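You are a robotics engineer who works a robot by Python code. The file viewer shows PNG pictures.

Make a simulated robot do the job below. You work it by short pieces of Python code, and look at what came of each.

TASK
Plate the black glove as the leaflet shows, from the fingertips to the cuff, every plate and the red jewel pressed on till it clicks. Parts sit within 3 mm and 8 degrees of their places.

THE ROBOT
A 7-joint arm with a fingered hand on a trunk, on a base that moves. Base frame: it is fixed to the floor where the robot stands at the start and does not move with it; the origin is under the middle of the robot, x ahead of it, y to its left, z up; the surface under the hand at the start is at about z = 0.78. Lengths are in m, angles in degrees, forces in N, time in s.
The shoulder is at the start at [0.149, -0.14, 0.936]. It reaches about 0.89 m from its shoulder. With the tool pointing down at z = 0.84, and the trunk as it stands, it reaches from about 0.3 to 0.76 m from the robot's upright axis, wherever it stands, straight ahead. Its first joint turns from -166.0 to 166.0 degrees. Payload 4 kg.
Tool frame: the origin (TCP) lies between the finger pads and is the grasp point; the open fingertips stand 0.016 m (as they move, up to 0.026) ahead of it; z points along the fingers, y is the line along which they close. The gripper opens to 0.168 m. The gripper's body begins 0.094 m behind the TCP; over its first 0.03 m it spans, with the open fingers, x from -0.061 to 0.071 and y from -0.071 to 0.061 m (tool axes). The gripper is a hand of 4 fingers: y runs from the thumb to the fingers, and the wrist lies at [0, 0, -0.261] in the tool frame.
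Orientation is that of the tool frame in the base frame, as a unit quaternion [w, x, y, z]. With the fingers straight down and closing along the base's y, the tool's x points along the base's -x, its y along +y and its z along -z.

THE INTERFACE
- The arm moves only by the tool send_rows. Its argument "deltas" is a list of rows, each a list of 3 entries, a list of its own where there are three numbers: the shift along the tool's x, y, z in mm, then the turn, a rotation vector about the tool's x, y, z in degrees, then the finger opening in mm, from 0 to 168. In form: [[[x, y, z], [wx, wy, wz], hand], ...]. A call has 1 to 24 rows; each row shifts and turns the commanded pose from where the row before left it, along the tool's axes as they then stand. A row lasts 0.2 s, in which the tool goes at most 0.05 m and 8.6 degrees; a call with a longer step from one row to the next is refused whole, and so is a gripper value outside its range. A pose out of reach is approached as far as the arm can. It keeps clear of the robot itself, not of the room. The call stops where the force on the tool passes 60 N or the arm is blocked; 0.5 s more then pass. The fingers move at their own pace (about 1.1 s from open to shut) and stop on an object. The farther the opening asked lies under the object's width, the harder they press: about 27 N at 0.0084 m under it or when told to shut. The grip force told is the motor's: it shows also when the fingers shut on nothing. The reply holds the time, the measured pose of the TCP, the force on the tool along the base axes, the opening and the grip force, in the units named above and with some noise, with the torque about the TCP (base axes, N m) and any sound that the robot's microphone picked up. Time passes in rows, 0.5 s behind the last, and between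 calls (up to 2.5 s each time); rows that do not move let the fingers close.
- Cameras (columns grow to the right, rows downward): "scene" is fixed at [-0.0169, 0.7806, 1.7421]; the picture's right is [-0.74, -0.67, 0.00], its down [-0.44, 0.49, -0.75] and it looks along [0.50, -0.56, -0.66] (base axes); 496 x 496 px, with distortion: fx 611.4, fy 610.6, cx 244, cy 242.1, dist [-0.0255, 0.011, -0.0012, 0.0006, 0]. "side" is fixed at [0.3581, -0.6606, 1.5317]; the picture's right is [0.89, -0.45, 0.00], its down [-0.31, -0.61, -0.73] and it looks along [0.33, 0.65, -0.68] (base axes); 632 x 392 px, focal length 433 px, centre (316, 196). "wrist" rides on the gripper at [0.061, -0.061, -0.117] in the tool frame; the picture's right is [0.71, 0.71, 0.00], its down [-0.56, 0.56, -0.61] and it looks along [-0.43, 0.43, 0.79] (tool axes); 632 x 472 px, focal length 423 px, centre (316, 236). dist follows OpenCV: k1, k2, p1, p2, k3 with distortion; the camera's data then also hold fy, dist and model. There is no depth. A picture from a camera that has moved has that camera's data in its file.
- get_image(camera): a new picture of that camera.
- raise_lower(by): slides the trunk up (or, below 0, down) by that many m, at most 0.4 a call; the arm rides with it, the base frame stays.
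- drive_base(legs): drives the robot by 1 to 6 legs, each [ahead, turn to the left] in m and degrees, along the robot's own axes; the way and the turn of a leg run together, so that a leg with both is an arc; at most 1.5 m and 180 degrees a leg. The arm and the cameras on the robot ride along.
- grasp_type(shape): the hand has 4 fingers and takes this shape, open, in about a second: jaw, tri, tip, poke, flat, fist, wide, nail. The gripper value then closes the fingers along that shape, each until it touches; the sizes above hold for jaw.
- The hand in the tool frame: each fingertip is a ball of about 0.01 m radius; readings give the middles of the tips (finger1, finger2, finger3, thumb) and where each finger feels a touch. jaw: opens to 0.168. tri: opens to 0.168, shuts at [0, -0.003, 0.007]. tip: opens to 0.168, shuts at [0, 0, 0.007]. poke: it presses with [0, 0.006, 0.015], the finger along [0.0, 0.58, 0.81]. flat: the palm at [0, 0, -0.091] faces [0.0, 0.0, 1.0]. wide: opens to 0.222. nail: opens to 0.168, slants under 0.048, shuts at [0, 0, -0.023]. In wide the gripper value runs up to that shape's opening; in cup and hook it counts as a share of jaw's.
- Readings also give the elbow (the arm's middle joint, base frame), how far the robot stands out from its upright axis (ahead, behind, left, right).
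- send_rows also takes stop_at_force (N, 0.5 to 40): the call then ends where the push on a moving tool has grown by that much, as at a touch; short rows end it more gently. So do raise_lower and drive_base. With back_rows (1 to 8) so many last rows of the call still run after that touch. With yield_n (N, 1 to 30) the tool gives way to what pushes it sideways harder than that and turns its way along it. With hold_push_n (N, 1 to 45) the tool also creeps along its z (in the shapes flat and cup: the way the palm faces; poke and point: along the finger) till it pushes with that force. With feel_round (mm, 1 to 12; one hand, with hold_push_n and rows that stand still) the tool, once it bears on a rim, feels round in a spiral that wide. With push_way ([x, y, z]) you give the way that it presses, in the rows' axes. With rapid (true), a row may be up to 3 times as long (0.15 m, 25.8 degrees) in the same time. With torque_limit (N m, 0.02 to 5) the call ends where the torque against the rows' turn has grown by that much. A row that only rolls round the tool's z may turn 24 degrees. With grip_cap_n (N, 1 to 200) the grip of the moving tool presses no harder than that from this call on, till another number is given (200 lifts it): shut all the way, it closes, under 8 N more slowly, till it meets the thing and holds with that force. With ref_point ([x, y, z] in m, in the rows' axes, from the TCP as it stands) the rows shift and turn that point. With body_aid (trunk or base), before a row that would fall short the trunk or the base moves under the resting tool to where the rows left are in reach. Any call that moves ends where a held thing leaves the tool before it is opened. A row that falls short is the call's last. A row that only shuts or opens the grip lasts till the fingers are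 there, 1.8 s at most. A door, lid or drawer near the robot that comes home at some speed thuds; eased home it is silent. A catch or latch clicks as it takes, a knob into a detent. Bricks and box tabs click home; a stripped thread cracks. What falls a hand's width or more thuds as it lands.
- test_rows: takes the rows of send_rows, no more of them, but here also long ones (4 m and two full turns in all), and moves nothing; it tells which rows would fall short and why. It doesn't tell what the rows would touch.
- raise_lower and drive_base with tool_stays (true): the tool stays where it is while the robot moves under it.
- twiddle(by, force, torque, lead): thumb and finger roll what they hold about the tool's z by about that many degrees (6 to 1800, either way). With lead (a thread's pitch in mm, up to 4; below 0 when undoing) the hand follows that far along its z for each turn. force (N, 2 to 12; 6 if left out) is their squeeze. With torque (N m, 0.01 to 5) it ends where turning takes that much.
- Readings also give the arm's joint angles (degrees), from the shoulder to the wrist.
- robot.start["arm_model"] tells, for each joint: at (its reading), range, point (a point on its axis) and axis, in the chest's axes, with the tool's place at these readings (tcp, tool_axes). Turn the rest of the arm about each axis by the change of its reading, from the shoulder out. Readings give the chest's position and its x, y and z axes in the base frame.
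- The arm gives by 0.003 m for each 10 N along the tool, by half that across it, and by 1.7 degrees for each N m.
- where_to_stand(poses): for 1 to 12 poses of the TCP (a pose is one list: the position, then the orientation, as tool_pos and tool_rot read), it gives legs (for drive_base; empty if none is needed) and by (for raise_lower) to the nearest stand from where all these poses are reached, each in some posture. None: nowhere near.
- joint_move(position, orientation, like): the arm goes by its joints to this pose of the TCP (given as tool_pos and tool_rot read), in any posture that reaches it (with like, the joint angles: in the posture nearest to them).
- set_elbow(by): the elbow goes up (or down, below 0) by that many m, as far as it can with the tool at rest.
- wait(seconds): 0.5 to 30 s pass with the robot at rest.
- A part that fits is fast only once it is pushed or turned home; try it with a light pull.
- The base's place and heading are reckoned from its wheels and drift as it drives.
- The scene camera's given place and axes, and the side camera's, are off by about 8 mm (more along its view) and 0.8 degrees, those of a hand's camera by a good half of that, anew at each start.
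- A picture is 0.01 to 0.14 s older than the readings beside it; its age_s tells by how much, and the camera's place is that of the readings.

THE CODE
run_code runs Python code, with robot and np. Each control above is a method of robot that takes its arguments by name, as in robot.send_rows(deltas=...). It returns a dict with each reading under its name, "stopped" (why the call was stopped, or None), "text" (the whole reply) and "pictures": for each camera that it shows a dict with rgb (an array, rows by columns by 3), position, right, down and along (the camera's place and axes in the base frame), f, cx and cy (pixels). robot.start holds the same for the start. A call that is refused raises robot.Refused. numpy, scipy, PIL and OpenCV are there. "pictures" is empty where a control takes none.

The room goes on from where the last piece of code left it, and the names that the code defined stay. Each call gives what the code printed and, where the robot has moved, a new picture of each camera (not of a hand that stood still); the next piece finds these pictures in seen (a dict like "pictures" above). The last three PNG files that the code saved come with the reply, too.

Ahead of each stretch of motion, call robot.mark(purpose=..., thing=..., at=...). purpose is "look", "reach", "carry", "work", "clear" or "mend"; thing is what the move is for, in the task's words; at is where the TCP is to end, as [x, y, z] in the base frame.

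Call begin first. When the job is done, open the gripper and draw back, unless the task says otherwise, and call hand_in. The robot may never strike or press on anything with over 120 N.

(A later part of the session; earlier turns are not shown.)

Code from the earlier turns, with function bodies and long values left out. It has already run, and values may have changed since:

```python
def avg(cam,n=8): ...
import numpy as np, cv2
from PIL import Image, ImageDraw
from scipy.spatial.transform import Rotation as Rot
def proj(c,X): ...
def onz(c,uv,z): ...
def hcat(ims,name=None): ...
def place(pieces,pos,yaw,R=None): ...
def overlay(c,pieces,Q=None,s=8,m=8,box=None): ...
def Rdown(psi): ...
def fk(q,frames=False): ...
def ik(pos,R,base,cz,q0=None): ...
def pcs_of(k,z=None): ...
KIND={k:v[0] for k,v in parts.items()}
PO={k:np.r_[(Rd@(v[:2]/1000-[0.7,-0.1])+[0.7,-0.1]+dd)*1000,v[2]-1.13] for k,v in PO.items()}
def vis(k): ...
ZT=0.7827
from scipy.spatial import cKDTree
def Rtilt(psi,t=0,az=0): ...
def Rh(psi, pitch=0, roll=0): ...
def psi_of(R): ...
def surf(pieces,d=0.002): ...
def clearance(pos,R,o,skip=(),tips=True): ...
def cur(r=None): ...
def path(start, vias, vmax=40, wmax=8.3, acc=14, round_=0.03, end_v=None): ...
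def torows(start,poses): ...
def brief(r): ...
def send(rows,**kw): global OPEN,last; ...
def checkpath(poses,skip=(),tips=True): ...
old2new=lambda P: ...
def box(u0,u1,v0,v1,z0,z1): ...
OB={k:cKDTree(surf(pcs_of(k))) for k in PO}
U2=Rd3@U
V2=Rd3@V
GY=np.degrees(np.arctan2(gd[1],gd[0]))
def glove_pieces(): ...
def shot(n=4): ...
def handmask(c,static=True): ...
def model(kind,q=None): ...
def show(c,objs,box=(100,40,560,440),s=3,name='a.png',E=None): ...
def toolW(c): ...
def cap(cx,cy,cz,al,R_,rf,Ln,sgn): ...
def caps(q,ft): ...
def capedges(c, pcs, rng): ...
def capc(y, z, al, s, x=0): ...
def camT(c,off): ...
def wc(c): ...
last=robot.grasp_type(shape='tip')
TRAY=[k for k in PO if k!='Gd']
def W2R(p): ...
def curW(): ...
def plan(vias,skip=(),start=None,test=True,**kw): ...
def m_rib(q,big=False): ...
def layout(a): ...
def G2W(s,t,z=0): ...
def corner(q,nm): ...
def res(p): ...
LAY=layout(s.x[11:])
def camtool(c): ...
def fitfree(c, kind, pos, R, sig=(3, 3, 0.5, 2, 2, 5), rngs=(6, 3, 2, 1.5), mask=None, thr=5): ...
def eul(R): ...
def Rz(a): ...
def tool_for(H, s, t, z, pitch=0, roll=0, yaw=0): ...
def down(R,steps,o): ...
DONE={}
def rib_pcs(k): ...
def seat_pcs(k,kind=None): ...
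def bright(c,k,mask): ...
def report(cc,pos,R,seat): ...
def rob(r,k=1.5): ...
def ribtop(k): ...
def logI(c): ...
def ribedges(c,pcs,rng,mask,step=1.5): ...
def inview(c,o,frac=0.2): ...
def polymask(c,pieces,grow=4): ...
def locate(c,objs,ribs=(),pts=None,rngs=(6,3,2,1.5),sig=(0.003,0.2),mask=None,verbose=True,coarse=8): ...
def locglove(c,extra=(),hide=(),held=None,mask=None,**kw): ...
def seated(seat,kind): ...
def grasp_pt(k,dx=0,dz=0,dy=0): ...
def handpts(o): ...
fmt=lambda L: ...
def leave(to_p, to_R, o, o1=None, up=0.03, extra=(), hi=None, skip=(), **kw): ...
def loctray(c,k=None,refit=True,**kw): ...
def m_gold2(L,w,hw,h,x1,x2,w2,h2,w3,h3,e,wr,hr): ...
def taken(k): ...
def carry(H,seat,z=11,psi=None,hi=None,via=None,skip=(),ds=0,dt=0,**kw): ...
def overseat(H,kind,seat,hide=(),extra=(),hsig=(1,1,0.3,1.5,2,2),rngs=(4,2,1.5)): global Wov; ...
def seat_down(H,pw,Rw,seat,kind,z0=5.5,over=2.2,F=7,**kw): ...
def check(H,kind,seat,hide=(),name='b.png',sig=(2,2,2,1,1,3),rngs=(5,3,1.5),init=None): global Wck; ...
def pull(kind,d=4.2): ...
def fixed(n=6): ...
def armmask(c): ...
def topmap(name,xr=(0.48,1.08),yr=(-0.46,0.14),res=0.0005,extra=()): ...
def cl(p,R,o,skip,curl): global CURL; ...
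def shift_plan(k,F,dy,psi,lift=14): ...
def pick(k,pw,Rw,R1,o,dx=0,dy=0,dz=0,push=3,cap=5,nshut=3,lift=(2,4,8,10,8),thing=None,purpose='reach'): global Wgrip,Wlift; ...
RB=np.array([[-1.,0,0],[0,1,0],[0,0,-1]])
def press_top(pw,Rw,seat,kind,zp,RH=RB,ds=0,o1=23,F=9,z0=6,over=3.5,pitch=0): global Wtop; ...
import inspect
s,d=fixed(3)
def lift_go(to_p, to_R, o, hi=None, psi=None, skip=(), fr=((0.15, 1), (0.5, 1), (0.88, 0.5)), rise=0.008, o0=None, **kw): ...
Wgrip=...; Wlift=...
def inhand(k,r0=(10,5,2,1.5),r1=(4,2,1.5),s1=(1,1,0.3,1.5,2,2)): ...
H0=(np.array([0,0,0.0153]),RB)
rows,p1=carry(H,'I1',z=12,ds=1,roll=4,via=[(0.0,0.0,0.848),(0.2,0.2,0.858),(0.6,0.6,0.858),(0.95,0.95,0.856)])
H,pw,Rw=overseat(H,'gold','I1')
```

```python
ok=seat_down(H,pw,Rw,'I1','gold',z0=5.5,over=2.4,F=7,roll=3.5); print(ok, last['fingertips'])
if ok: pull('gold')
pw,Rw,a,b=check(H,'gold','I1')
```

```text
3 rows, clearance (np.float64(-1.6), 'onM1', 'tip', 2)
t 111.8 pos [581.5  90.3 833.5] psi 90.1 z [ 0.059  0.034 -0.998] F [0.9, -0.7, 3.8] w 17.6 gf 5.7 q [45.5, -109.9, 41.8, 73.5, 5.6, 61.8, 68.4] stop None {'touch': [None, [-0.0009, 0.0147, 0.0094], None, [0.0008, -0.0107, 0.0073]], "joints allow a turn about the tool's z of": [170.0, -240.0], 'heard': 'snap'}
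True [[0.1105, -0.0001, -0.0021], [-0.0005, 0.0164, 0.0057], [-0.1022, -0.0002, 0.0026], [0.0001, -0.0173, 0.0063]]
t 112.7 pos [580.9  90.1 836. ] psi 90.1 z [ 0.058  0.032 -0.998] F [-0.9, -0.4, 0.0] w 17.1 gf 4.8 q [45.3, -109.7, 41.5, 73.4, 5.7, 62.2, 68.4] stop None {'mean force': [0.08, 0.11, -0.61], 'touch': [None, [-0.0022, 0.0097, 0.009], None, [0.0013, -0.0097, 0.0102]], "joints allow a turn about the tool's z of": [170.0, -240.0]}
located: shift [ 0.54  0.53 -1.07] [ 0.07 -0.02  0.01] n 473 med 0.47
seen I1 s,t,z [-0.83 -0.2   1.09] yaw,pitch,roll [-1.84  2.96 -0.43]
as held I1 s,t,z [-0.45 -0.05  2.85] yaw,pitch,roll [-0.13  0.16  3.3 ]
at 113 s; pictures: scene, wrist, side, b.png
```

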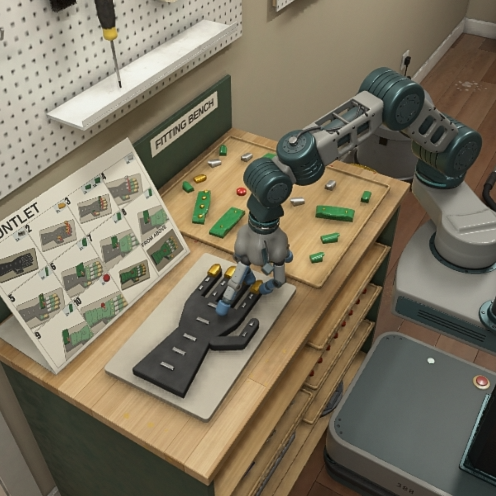

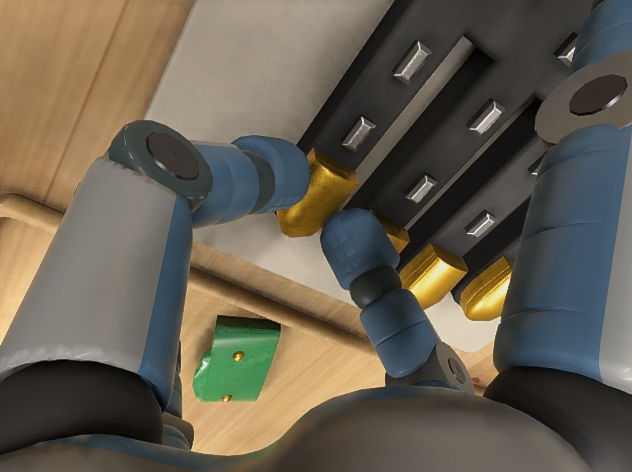

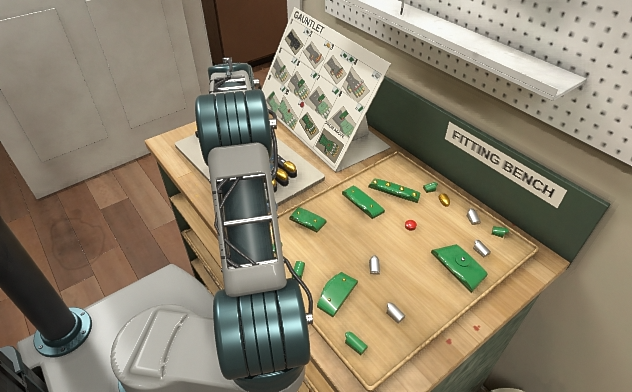

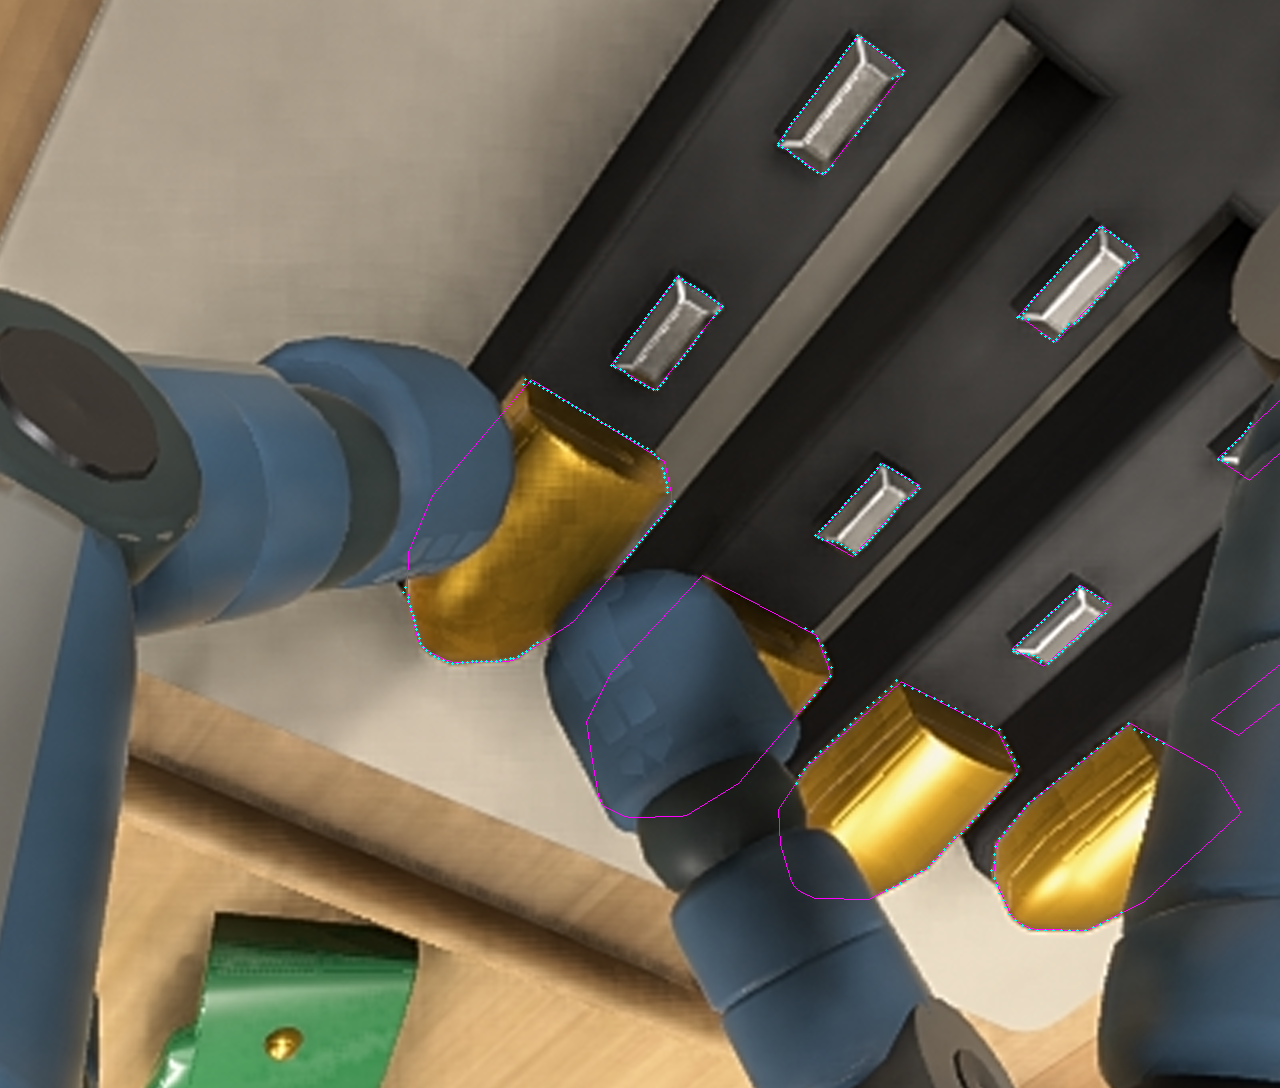

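```python
seated('I1','gold'); CURL=0
R1=Rh(73.5,0,0); to=grasp_pt('Ge',-1,18)
print(fmt(clearance(grasp_pt('Ge',-1,0),R1,31,skip=('Ge',)))[:6])
ex=[(np.array([0.72,-0.04,0.852]),Rh(82),31),(np.array([0.86,-0.125,0.836]),Rh(76),31),(np.array([0.955,-0.144,0.826]),R1,31)]
rows=leave(to,R1,31,o1=23,up=0.028,hi=0.858,extra=ex,skip=('onI1','glove','ribs','onM1'))
for r in rows: print(r)
```

```text
[(10.8, 'backboard', 'idle'), (12.5, 'wall', 'body'), (12.7, 'S4', 'idle'), (19.2, 'tray', 'idle'), (22.6, 'Kn', 'finger'), (27.4, 'gs2', 'tip')]
16 rows, clearance (np.float64(6.2), 'shelf', 'body', 12)
every row is in reach
[[0, 0, 0], [0, 0, 0], 23]
[[0.296, 0.527, -9.086], [0.0, 0.0, 0.0], 23.0]
[[-6.503, 12.383, -12.542], [0.639, -0.377, 0.473], 24.6]
[[-17.556, 30.345, -2.132], [1.66, -0.978, 1.228], 28.6]
[[-22.451, 29.274, -0.71], [0.978, -0.585, 1.475], 31.0]
[[-26.98, 25.5, 1.796], [0.0, 0.0, 1.668], 31.0]
[[-26.227, 26.274, 1.796], [0.0, 0.0, 1.668], 31.0]
[[-23.916, 28.261, 2.109], [0.0, 0.0, 1.641], 31.0]
[[-15.097, 33.758, 3.524], [0.0, 0.0, 1.358], 31.0]
[[-13.709, 34.357, 3.614], [0.0, 0.0, 1.355], 31.0]
[[-12.892, 34.672, 3.614], [0.0, 0.0, 1.355], 31.0]
[[-11.998, 34.99, 3.616], [0.0, 0.0, 1.356], 31.0]
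[[-2.562, 36.693, 3.782], [0.0, 0.0, 1.087], 31.0]
[[2.163, 36.908, 3.816], [0.0, 0.0, 0.954], 31.0]
[[2.687, 32.132, 4.068], [0.0, 0.0, 0.837], 31.0]
[[3.289, 18.027, 6.498], [0.0, 0.0, 0.045], 31.0]
[[1.235, 5.85, 2.561], [0.0, 0.0, 0.0], 31.0]
at 113 s; pictures: scene, wrist, side
```

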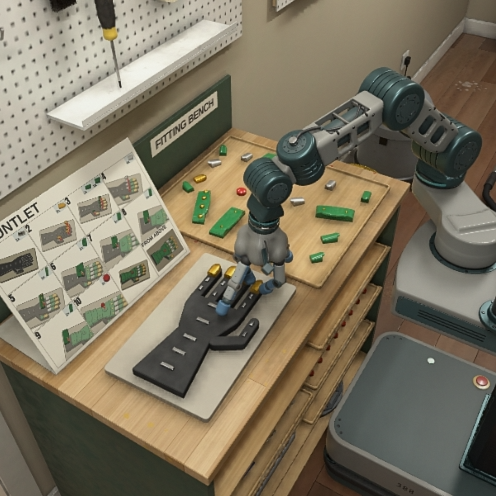

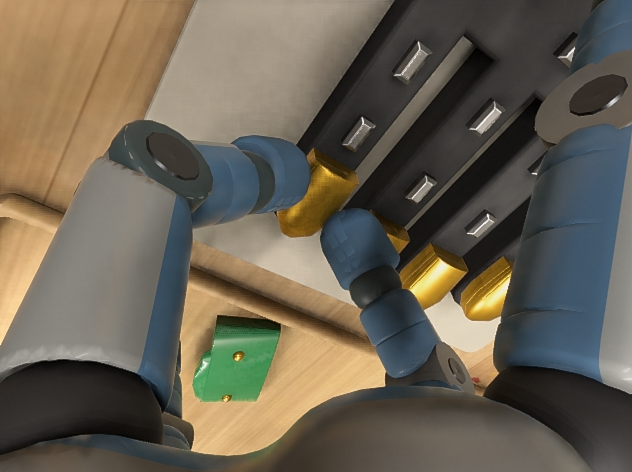

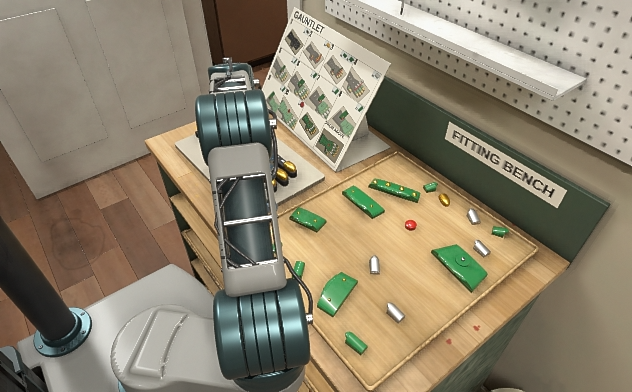

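```python
am=robot.start['arm_model']
print(type(am), am.keys() if isinstance(am,dict) else '')
print(am)
q=np.array(last['joint angles']); 
o=fk(q,frames=True); print(type(o),len(o)); print(o)
sh=OB['shelf'].data; print((sh[:,:2]@U2[:2]).min(), sh[:,2].min(), sh[:,2].max(), (sh[:,:2]@V2[:2]).min(), (sh[:,:2]@V2[:2]).max())
```

```text
<class 'dict'> dict_keys(['at', 'range', 'point', 'axis', 'slides', 'tcp', 'tool_axes'])
{'at': [57.71, -56.43, -4.59, 94.6, -41.4, 89.99, -49.89], 'range': [[-164.0, 164.0], [-135.0, 135.0], [-84.0, 118.0], [2.0, 147.0], [-84.0, 84.0], [-115.0, 115.0], [-172.0, 172.0]], 'point': [[0.06, 0.0, -0.1597], [0.1487, -0.1403, -0.0797], [0.1487, -0.1403, 0.0001], [0.1635, -0.1406, 0.2644], [0.375, -0.1454, 0.3003], [0.4322, -0.0971, 0.3003], [0.4322, -0.0971, 0.2303]], 'axis': [[0.0, 0.0, -1.0], [0.0, 0.0, -1.0], [0.0224, 0.9997, 0.0], [0.0224, 0.9997, 0.0], [-0.0002, 0.0, -1.0], [-0.6443, 0.7648, 0.0001], [0.0, 0.0001, -1.0]], 'slides': [False, False, False, False, False, False, False], 'tcp': [0.4322, -0.0971, 0.0395], 'tool_axes': [[-1.0, 0.0, 0.0], [0.0, 1.0, 0.0001], [0.0, 0.0001, -1.0]]}
<class 'tuple'> 3
(array([ 0.4052,  0.3136, -0.1753]), array([[ 0.1574,  0.9855,  0.0628],
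       [ 0.987 , -0.1592,  0.0237],
       [ 0.0333,  0.0583, -0.9977]]), array([[ 0.06  ,  0.    , -0.1597],
       [ 0.1768, -0.118 , -0.0797],
       [ 0.1768, -0.118 ,  0.0001],
       [ 0.2635,  0.063 ,  0.1727],
       [ 0.353 ,  0.2497,  0.1163],
       [ 0.3888,  0.3075,  0.0849],
       [ 0.3932,  0.3091,  0.0151]]))
0.9061108768338842 1.148 1.172 -0.46837615078328165 0.05662384921671847
at 113 s; pictures: none, as the robot has not moved
```

```python
def armW(q,r=None):
    r=r or last; C=np.array(r['chest axes']).T; c=np.array(r['chest position']); p,R,P=fk(np.array(q),frames=True); return c+C@p,C@R,c+P@C.T
pt,Rt,P=armW(last['joint angles']); off=curW()[0]-pt; P=P+off; print(off,P.round(3))
def axes_of(q,r=None):
    r=r or last; C=np.array(r['chest axes']).T; R=np.eye(3); A=[]
    for a,qi,q0 in zip(am['axis'],q,am['at']):
        a=np.array(a)/np.linalg.norm(a); A.append(C@R@a); R=R@Rot.from_rotvec(a*np.radians(qi-q0)).as_matrix()
    return np.array(A)
A=axes_of(last['joint angles']); print(A.round(2))
def cyl(c,a,r,h0,h1):
    u=np.cross(a,[0.3,0.2,0.9]); u/=np.linalg.norm(u); v=np.cross(a,u); t=np.linspace(0,2*np.pi,40)
    return np.concatenate([c+a*h+r*(np.outer(np.cos(t),u)+np.outer(np.sin(t),v)) for h in(h0,h1)])
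ims=[]
for c,box in((s,(180,100,340,260)),(d,(170,30,330,190))):
    c=dict(c); c['rgb']=avg('scene' if box[0]==180 else 'side',4)['rgb']
    im=Image.fromarray(np.asarray(c['rgb']).astype(np.uint8)).crop(box).resize((800,800),Image.LANCZOS); dr=ImageDraw.Draw(im)
    for pts,col in((cyl(P[4],A[4],0.043,-0.05,0.05),(255,0,0)),(cyl(P[5],A[5],0.04,-0.04,0.04),(255,255,0)),(sh[::40],(0,0,255))):
        for x,y in proj(c,pts): x=(x+.5-box[0])*5; y=(y+.5-box[1])*5; dr.ellipse([x-1.5,y-1.5,x+1.5,y+1.5],fill=col)
    ims.append(im)
hcat(ims,'a.png')
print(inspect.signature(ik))
r=ik(W2R(to),R1,np.array(last['robot x, y, heading']),last['chest position'][2],q0=np.array(last['joint angles'])); print(r)
```

```text
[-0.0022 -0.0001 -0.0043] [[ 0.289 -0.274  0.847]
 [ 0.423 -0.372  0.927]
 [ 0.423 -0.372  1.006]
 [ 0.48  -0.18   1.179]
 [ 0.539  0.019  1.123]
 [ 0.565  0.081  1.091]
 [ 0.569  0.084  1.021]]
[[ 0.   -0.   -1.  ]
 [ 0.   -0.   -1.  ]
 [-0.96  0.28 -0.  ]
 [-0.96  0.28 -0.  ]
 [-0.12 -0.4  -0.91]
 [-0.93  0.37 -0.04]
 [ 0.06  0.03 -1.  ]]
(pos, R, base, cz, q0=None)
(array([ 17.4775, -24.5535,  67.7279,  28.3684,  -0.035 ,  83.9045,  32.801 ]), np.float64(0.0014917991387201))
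at 113 s; pictures: a.png
```

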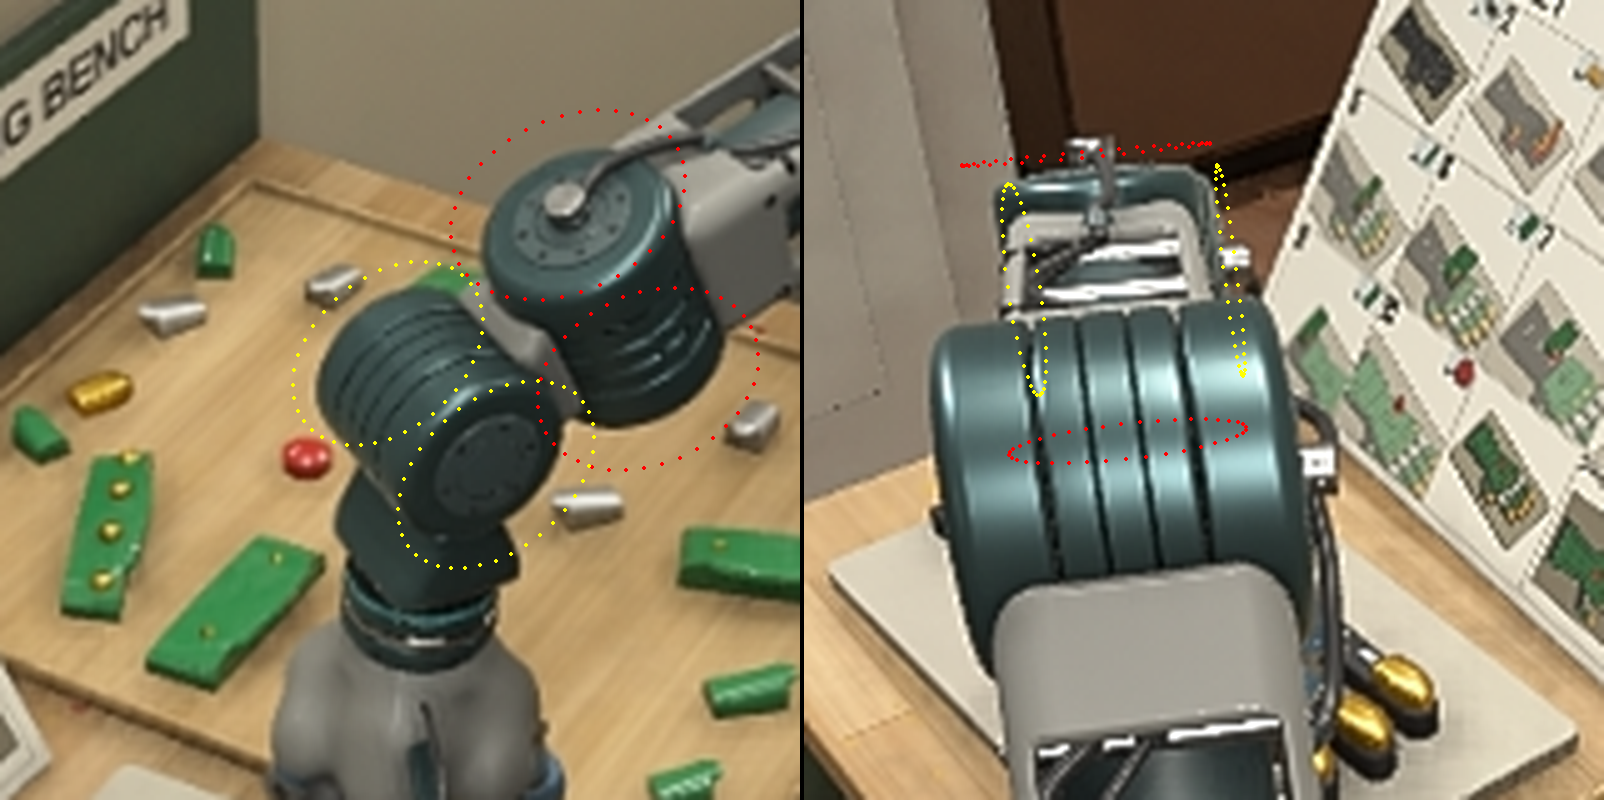

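```python
robot.mark(purpose='clear',thing='gold fingertip plate',at=(cur()[0]+[0,0,0.02]).tolist())
send(rows[:1]); Wrel=shot(3)
robot.mark(purpose='reach',thing='gold fingertip plate',at=W2R(to).tolist())
send(rows[1:])
Wn=shot(6); cc,pw,Rw=loctray(Wn,'Ge')
show(cc,cc['objs'],(0,0,632,472),2.2,'a.png',cc['E']); print(PO['Ge'])
c2=locglove(Wrel,hide=('I1',),mask=handmask(Wrel)|polymask(wc(Wrel),seat_pcs('I1','gold'),6))
a,b,E,p,e=fitfree(c2,'gold',G2W(*LAY['I1']),Rz(GY),sig=(2,2,2,1,1,3),rngs=(5,3,1.5),mask=handmask(Wrel)); report(c2,a,b,'I1'); show(c2,c2['objs']+[place(model('gold'),a,0,b)],(200,80,480,330),3.2,'b.png',c2['E']+[E])
```

```text
t 113.9 pos [580.6  90.  836.3] psi 90.1 z [ 0.058  0.035 -0.998] F [0.4, 0.3, 1.7] w 22.0 gf 0.1 q [45.3, -109.8, 41.5, 73.4, 5.7, 62.2, 68.3] stop None {'mean force': [-0.2, 0.12, 0.07], 'touch': [None, [0.0015, 0.0259, 0.0138], None, None], "joints allow a turn about the tool's z of": [170.0, -240.0]}
t 117.6 pos [ 978.9 -142.4  823.4] psi 74.0 z [ 0.003  0.002 -1.   ] F [-0.8, 0.6, -0.5] w 30.7 gf 0.0 q [17.3, -24.6, 68.2, 27.4, -0.1, 84.3, 32.4] stop None {"joints allow a turn about the tool's z of": [180.0, -230.0]}
located: shift [ 1.26 -0.2   1.23] [ 0.02  0.01 -0.21] n 238 med 0.83
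Ge moved by [-1.08 -0.07  0.67] err 0.27 124
tool [ 980.2 -142.9  819. ] 73.9 [ 0.004  0.    -1.   ] dW [-1.3  0.5  4.4]
[ 977.295  -145.6953 -108.0976]
located: shift [ 0.61  0.55 -1.  ] [0.06 0.01 0.01] n 537 med 0.5
I1 s,t,z [-2.09 -1.3   3.17] yaw,pitch,roll [-0.27  5.65 -0.1 ]
at 118 s; pictures: scene, wrist, side, a.png, b.png
```

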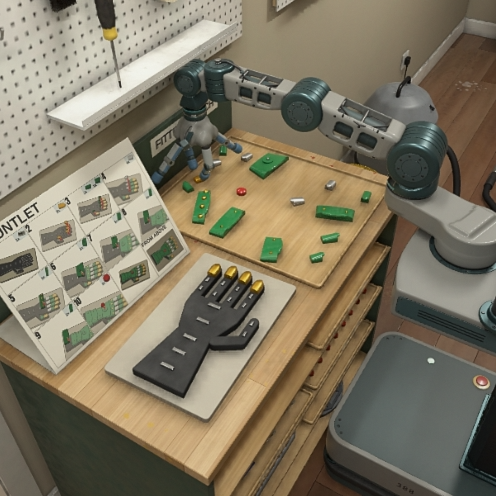

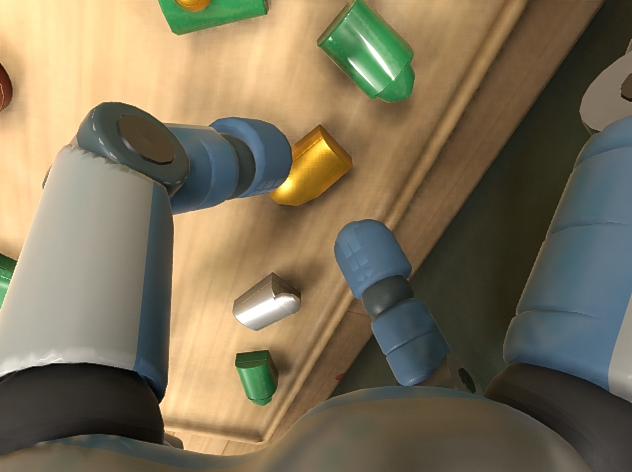

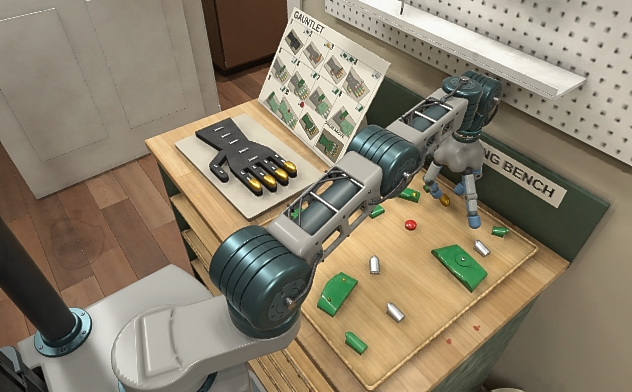

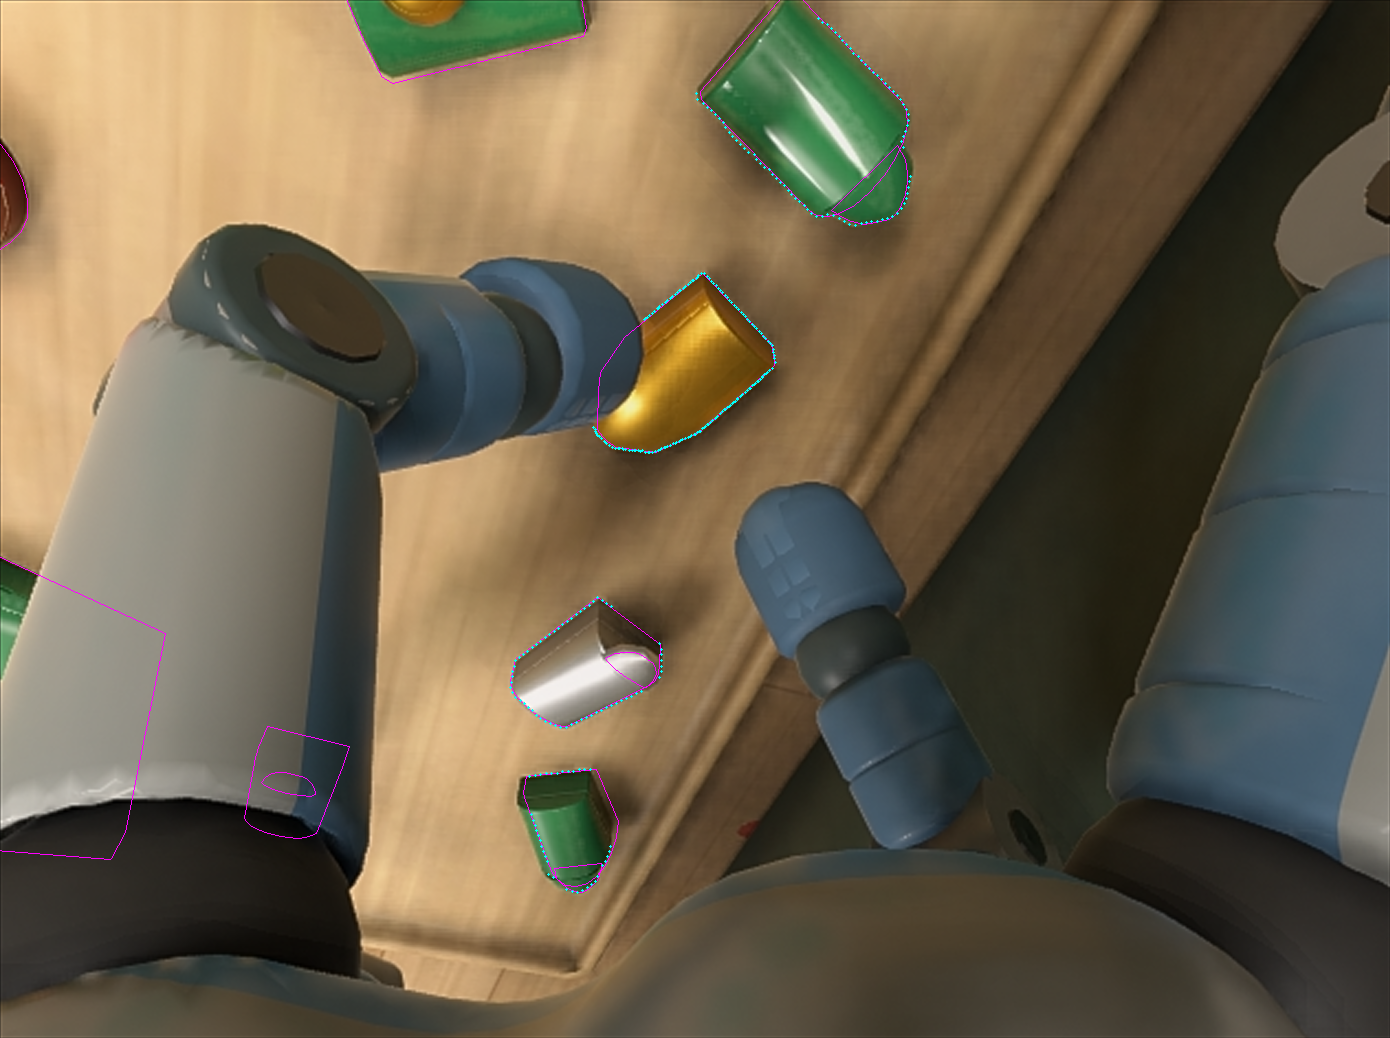

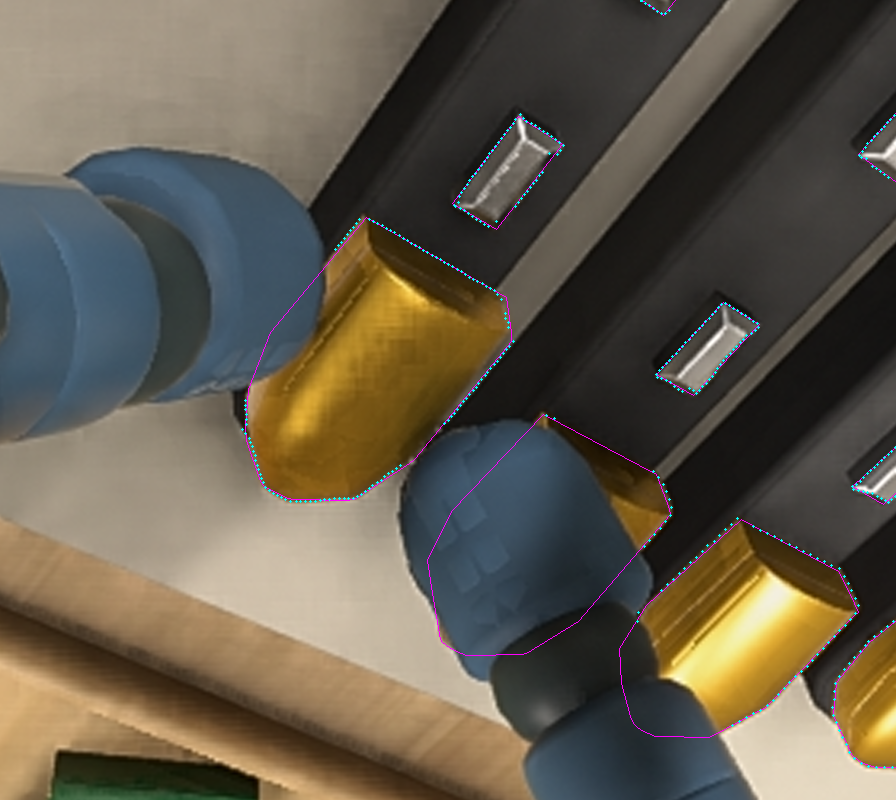

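```python
show(c2,c2['objs']+[seat_pcs('I1','gold')],(250,120,390,260),6,'a.png')
for sg_ in((2,2,0.01,0.01,0.01,3),(2,2,2,0.01,0.01,3),(3,3,3,5,5,3)):
    a,b,E,p,e=fitfree(c2,'gold',G2W(*LAY['I1']),Rz(GY),sig=sg_,rngs=(5,3,1.5),mask=handmask(Wrel)); report(c2,a,b,'I1'); print(e,len(E))
s,d=fixed(8)
ims=[]
for c in(s,d):
    ctr=proj(c,G2W(90,0,5)[None])[0]; bx=(int(ctr[0])-36,int(ctr[1])-30,int(ctr[0])+36,int(ctr[1])+30)
    show(c,[seat_pcs(k) for k in DONE],bx,11,'t.png'); ims.append(Image.open('t.png').copy())
hcat(ims,'b.png')
```

```text
I1 s,t,z [-0.11 -0.18  0.  ] yaw,pitch,roll [-0.35 -0.   -0.  ]
0.1184355436237025 126
I1 s,t,z [-0.03  0.3  -0.03] yaw,pitch,roll [-3.79  0.   -0.  ]
0.4027973672429649 116
I1 s,t,z [-2.37 -1.52  3.62] yaw,pitch,roll [0.07 6.25 0.19]
0.44361035071360805 124
at 118 s; pictures: a.png, t.png, b.png
```

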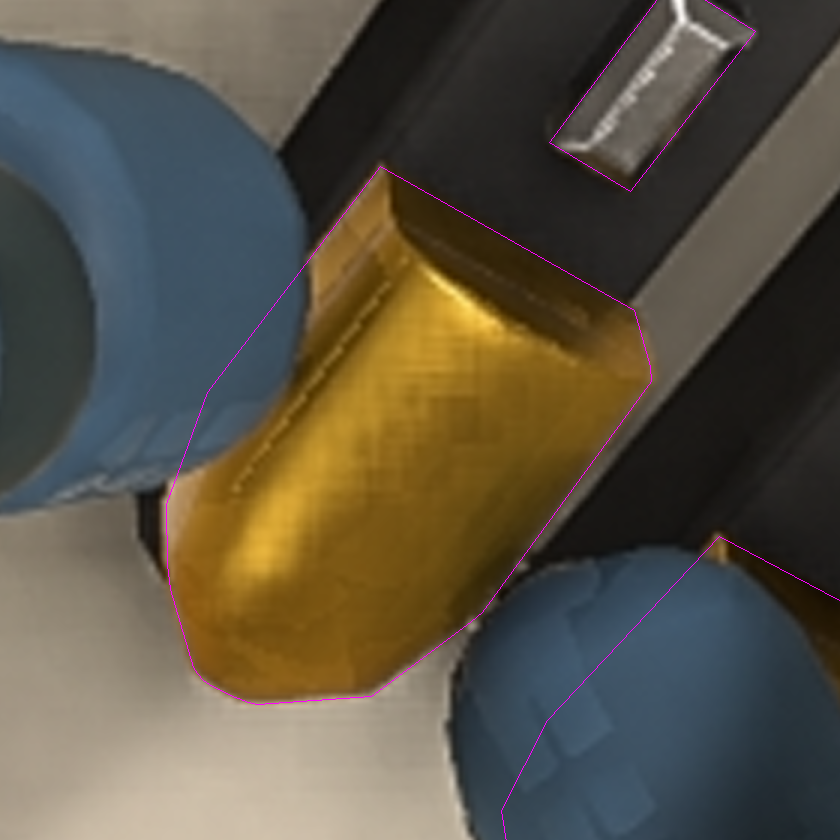

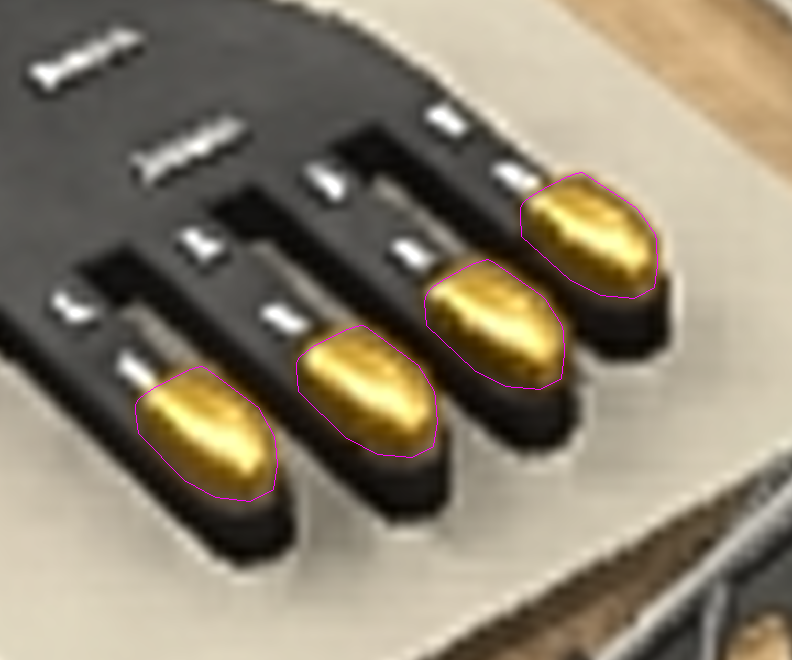

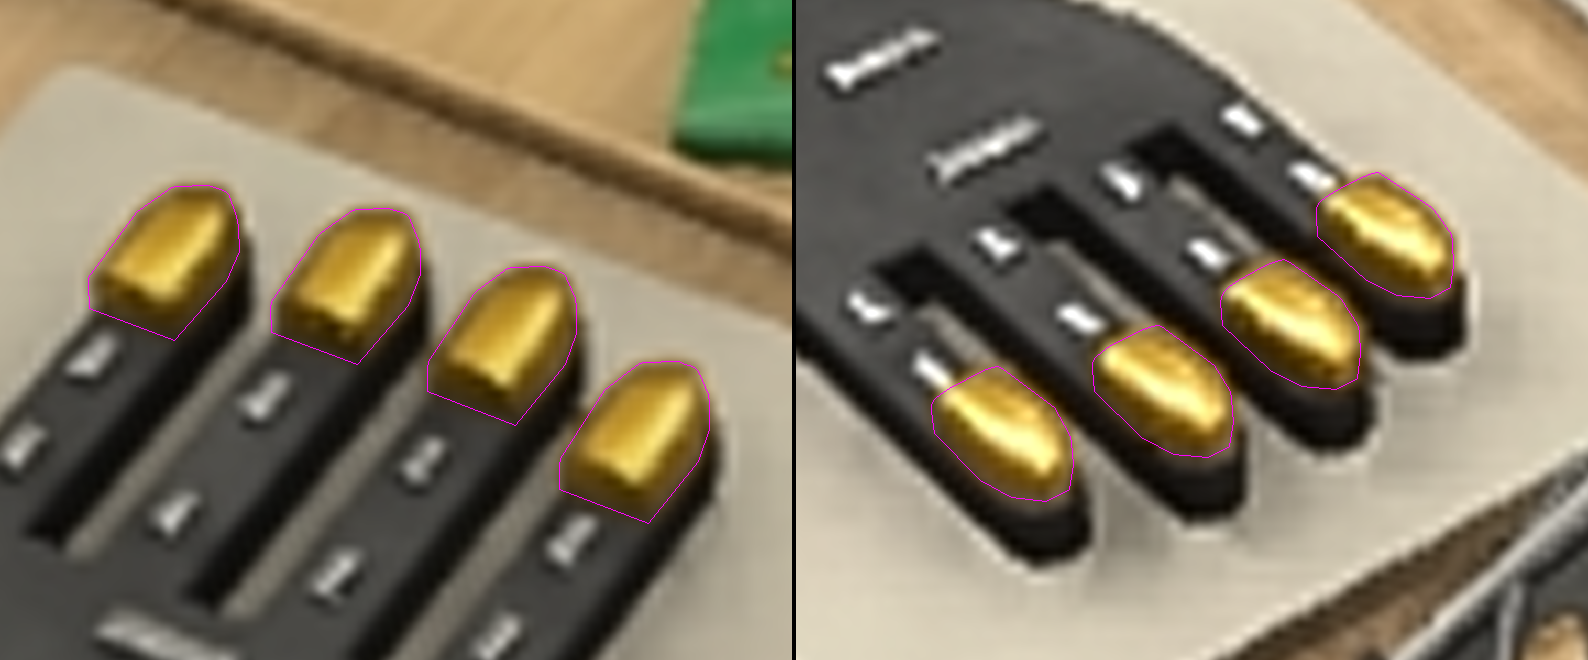

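```python
Wfar=Wn; ccfar=cc
for px in [(497,60),(440,150),(330,340),(275,425)]: print('rim u',(onz(cc,np.array([px],float),ZT+0.004)[0][:2]@U2[:2]).round(4))
for px in [(603,0),(440,232),(335,395)]: print('board foot u',(onz(cc,np.array([px],float),ZT-0.003)[0][:2]@U2[:2]).round(4))
CURL=0
pick('Ge',pw,Rw,Rh(73.5,0,0),31,dx=-1,nshut=2,lift=(2,4,8,8))
H=inhand('Ge',r0=(5,3,2,1.5)); print(eul(RB.T@H[1]))
```

```text
rim u 0.9885
rim u 0.987
rim u 0.9877
rim u 0.9843
board foot u 1.0147
board foot u 1.0125
board foot u 1.0156
4 rows, clearance (np.float64(9.1), 'backboard', 'idle', 0)
t 118.6 pos [ 975.8 -146.2  803.5] psi 73.6 z [ 0.004  0.001 -1.   ] F [-0.2, 0.1, 1.8] w 30.8 gf 0.0 q [19.9, -27.8, 68.7, 30.0, 0.2, 81.0, 33.2] stop None {'touch': [None, [-0.0012, 0.0259, 0.018], None, [-0.0008, -0.0263, 0.0177]], "joints allow a turn about the tool's z of": [140.0, -240.0]}
t 120.3 pos [ 975.4 -146.3  803.3] psi 73.5 z [-0.003 -0.002 -1.   ] F [0.6, -0.6, 1.7] w 17.9 gf 4.7 q [19.1, -27.0, 69.0, 29.6, 1.2, 81.5, 32.3] stop None {'mean force': [-0.12, -0.02, 3.0], 'touch': [None, [0.0004, 0.0126, 0.0113], None, [0.0004, -0.0106, 0.0087]], "joints allow a turn about the tool's z of": [140.0, -240.0]}
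[[0.1236, -0.0003, -0.0116], [-0.0005, 0.0181, 0.0062], [-0.1226, 0.0005, -0.012], [0.0005, -0.0181, 0.0057]]
t 121.6 pos [ 977.2 -146.5  823.6] psi 73.5 z [-0.003 -0.002 -1.   ] F [-1.2, -0.3, 0.1] w 17.9 gf 4.2 q [17.6, -25.2, 67.2, 28.8, 2.0, 84.1, 31.1] stop None {'touch': [None, [0.0001, 0.0098, 0.0091], None, [0.0002, -0.01, 0.0077]], "joints allow a turn about the tool's z of": [140.0, -230.0]}
[[0.1039, -0.0004, 0.0013], [-0.0005, 0.0181, 0.0062], [-0.1015, -0.0006, 0.0032], [-0.0006, -0.0169, 0.0057]]
located: shift [ 0.9  -0.47  1.76] [-0.1  -0.02  0.12] n 197 med 0.87
on tray [ 0.26  0.63  0.02  0.02 -0.14  0.51] 0.4 109 [-0.68  0.91 17.3 ]
lifted [-0.5  -0.83  1.73 -0.13  0.08  0.32] 0.1 113 [-0.16  0.09 15.57]
[-0.89  0.28 -0.27]
at 122 s; pictures: scene, wrist, side, a.png
```

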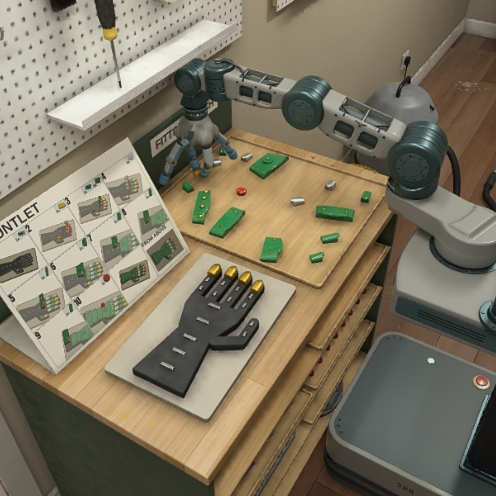

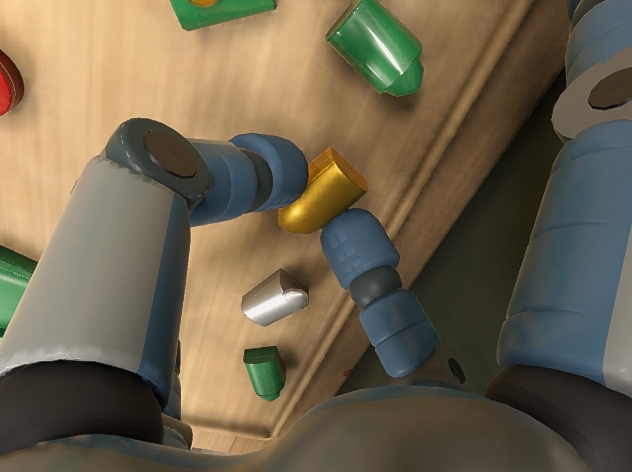

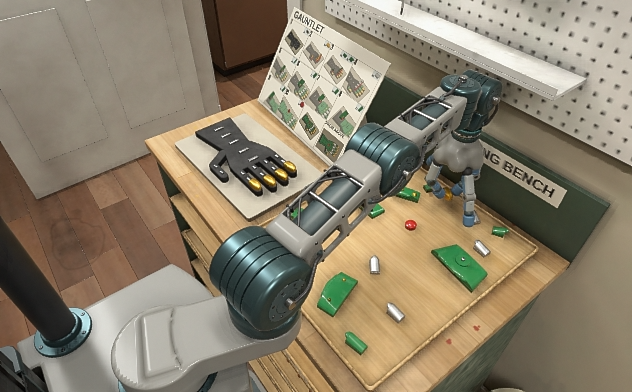

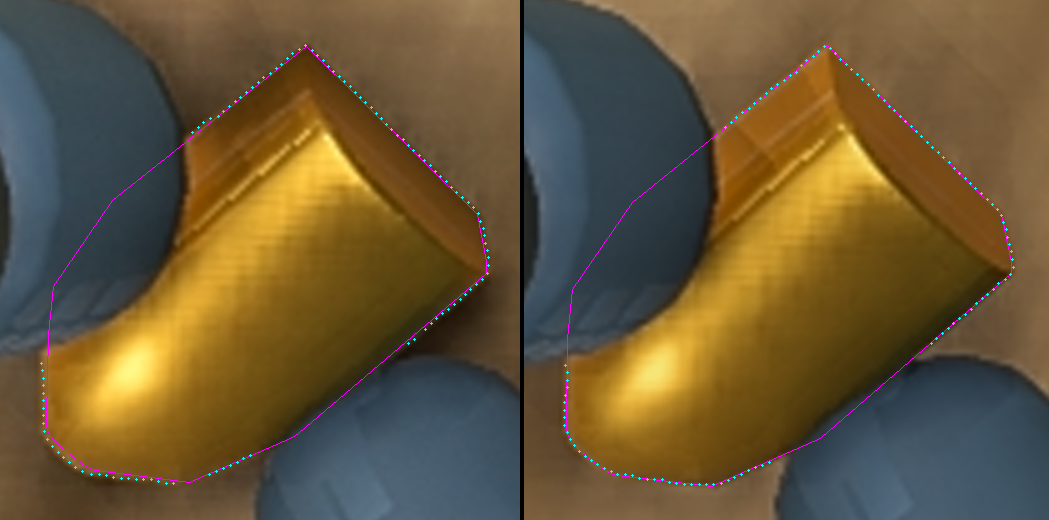

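```python
taken('Ge'); CURL=2
def carry2(H,seat,vias,z=12,psi=None,ds=1,dt=0,skip=(),**kw):
    # vias: (x,y,z,fraction of the turn)
    p0,R0=curW(); p1,R1=tool_for(H,LAY[seat][0]+ds,LAY[seat][1]+dt,z,**kw); a=psi_of(R0)%360; b=psi if psi is not None else psi_of(R1)%360
    sl=lambda f:Rh(a+(b-a)*f)@Rot.from_rotvec((1-f)*Rot.from_matrix(Rdown(a).T@R0).as_rotvec()+f*Rot.from_matrix(Rdown(b).T@R1).as_rotvec()).as_matrix()
    v=[(np.array(q[:3]),sl(q[3]),0) for q in vias]; q=np.array(vias[-1][:3]); u=(q-p1)[:2]; u=u/np.linalg.norm(u)*0.012
    v+=[(np.r_[p1[:2]+u,max(q[2]-0.003,p1[2]+0.008)],R1,0),(p1,R1,0)]
    return plan(v,acc=14,skip=skip,round_=0.02),p1
rows,p1=carry2(H,'T1',[(0.968,-0.146,0.829,0.02),(0.87,-0.115,0.838,0.25),(0.72,-0.02,0.858,0.6)])
print(p1)
```

```text
17 rows, clearance (np.float64(1.2), 'shelf', 'body', 1)
every row is in reach
[0.5269 0.1729 0.8399]
at 122 s; pictures: scene, wrist, side
```

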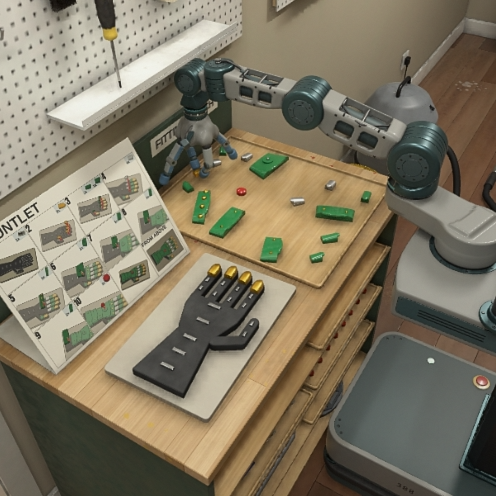

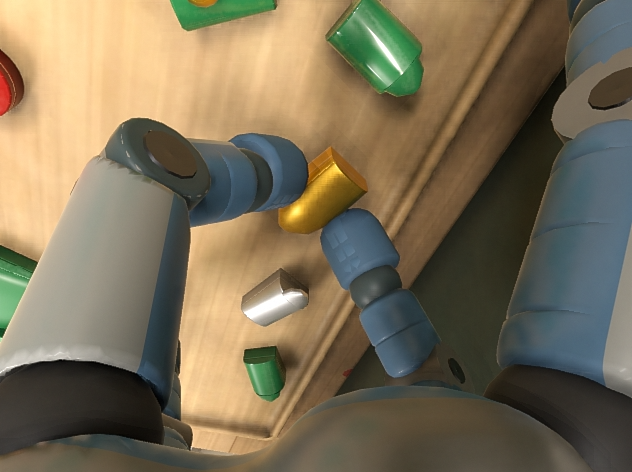

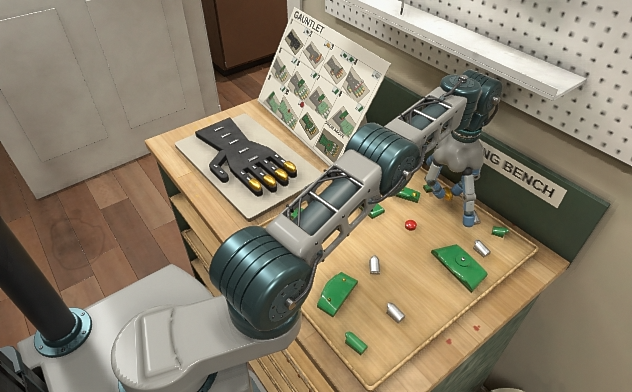

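```python
_hp0=handpts
def handpts(o):
    L=_hp0(o); L[(L[:,4]==3)&(L[:,2]<-200),3]=38; return L
OB['rimb']=cKDTree(np.array([np.r_[(u*U2+v*V2)[:2],z] for u,z in((0.983,ZT+0.002),(0.985,ZT+0.0045),(0.987,ZT+0.0055)) for v in np.arange(-0.55,-0.05,0.002)]))
rows,p1=carry2(H,'T1',[(0.968,-0.146,0.829,0.02),(0.87,-0.115,0.838,0.25),(0.72,-0.02,0.858,0.6)])
robot.mark(purpose='carry',thing='gold fingertip plate',at=W2R(p1).tolist())
send(rows)
H,pw,Rw=overseat(H,'gold','T1')
```

```text
17 rows, clearance (np.float64(13.6), 'glove', 'tip', 16)
every row is in reach
t 125.3 pos [527.2 174.1 845.3] psi 102.9 z [ 0.003 -0.005 -1.   ] F [0.3, -0.1, -0.9] w 17.9 gf 5.1 q [24.4, -96.6, 47.1, 61.3, 0.7, 71.8, 67.9] stop None {'touch': [None, [0.0005, 0.0101, 0.0082], None, [0.0, -0.0104, 0.0074]], "joints allow a turn about the tool's z of": [100.0, -240.0]}
in hand moved [-0.58 -0.18  0.71  0.01  0.14  0.65] 0.14 [ 0.41 -0.07 14.86]
located: shift [ 0.38  0.84 -0.45] [-0.17  0.17 -0.  ] n 511 med 0.58
T1 s,t,z [-2.31  1.   12.8 ] yaw,pitch,roll [ 0.72  0.01 -0.19]
dW [-0.4 -1.8  5.3]
at 125 s; pictures: scene, wrist, side, b.png
```

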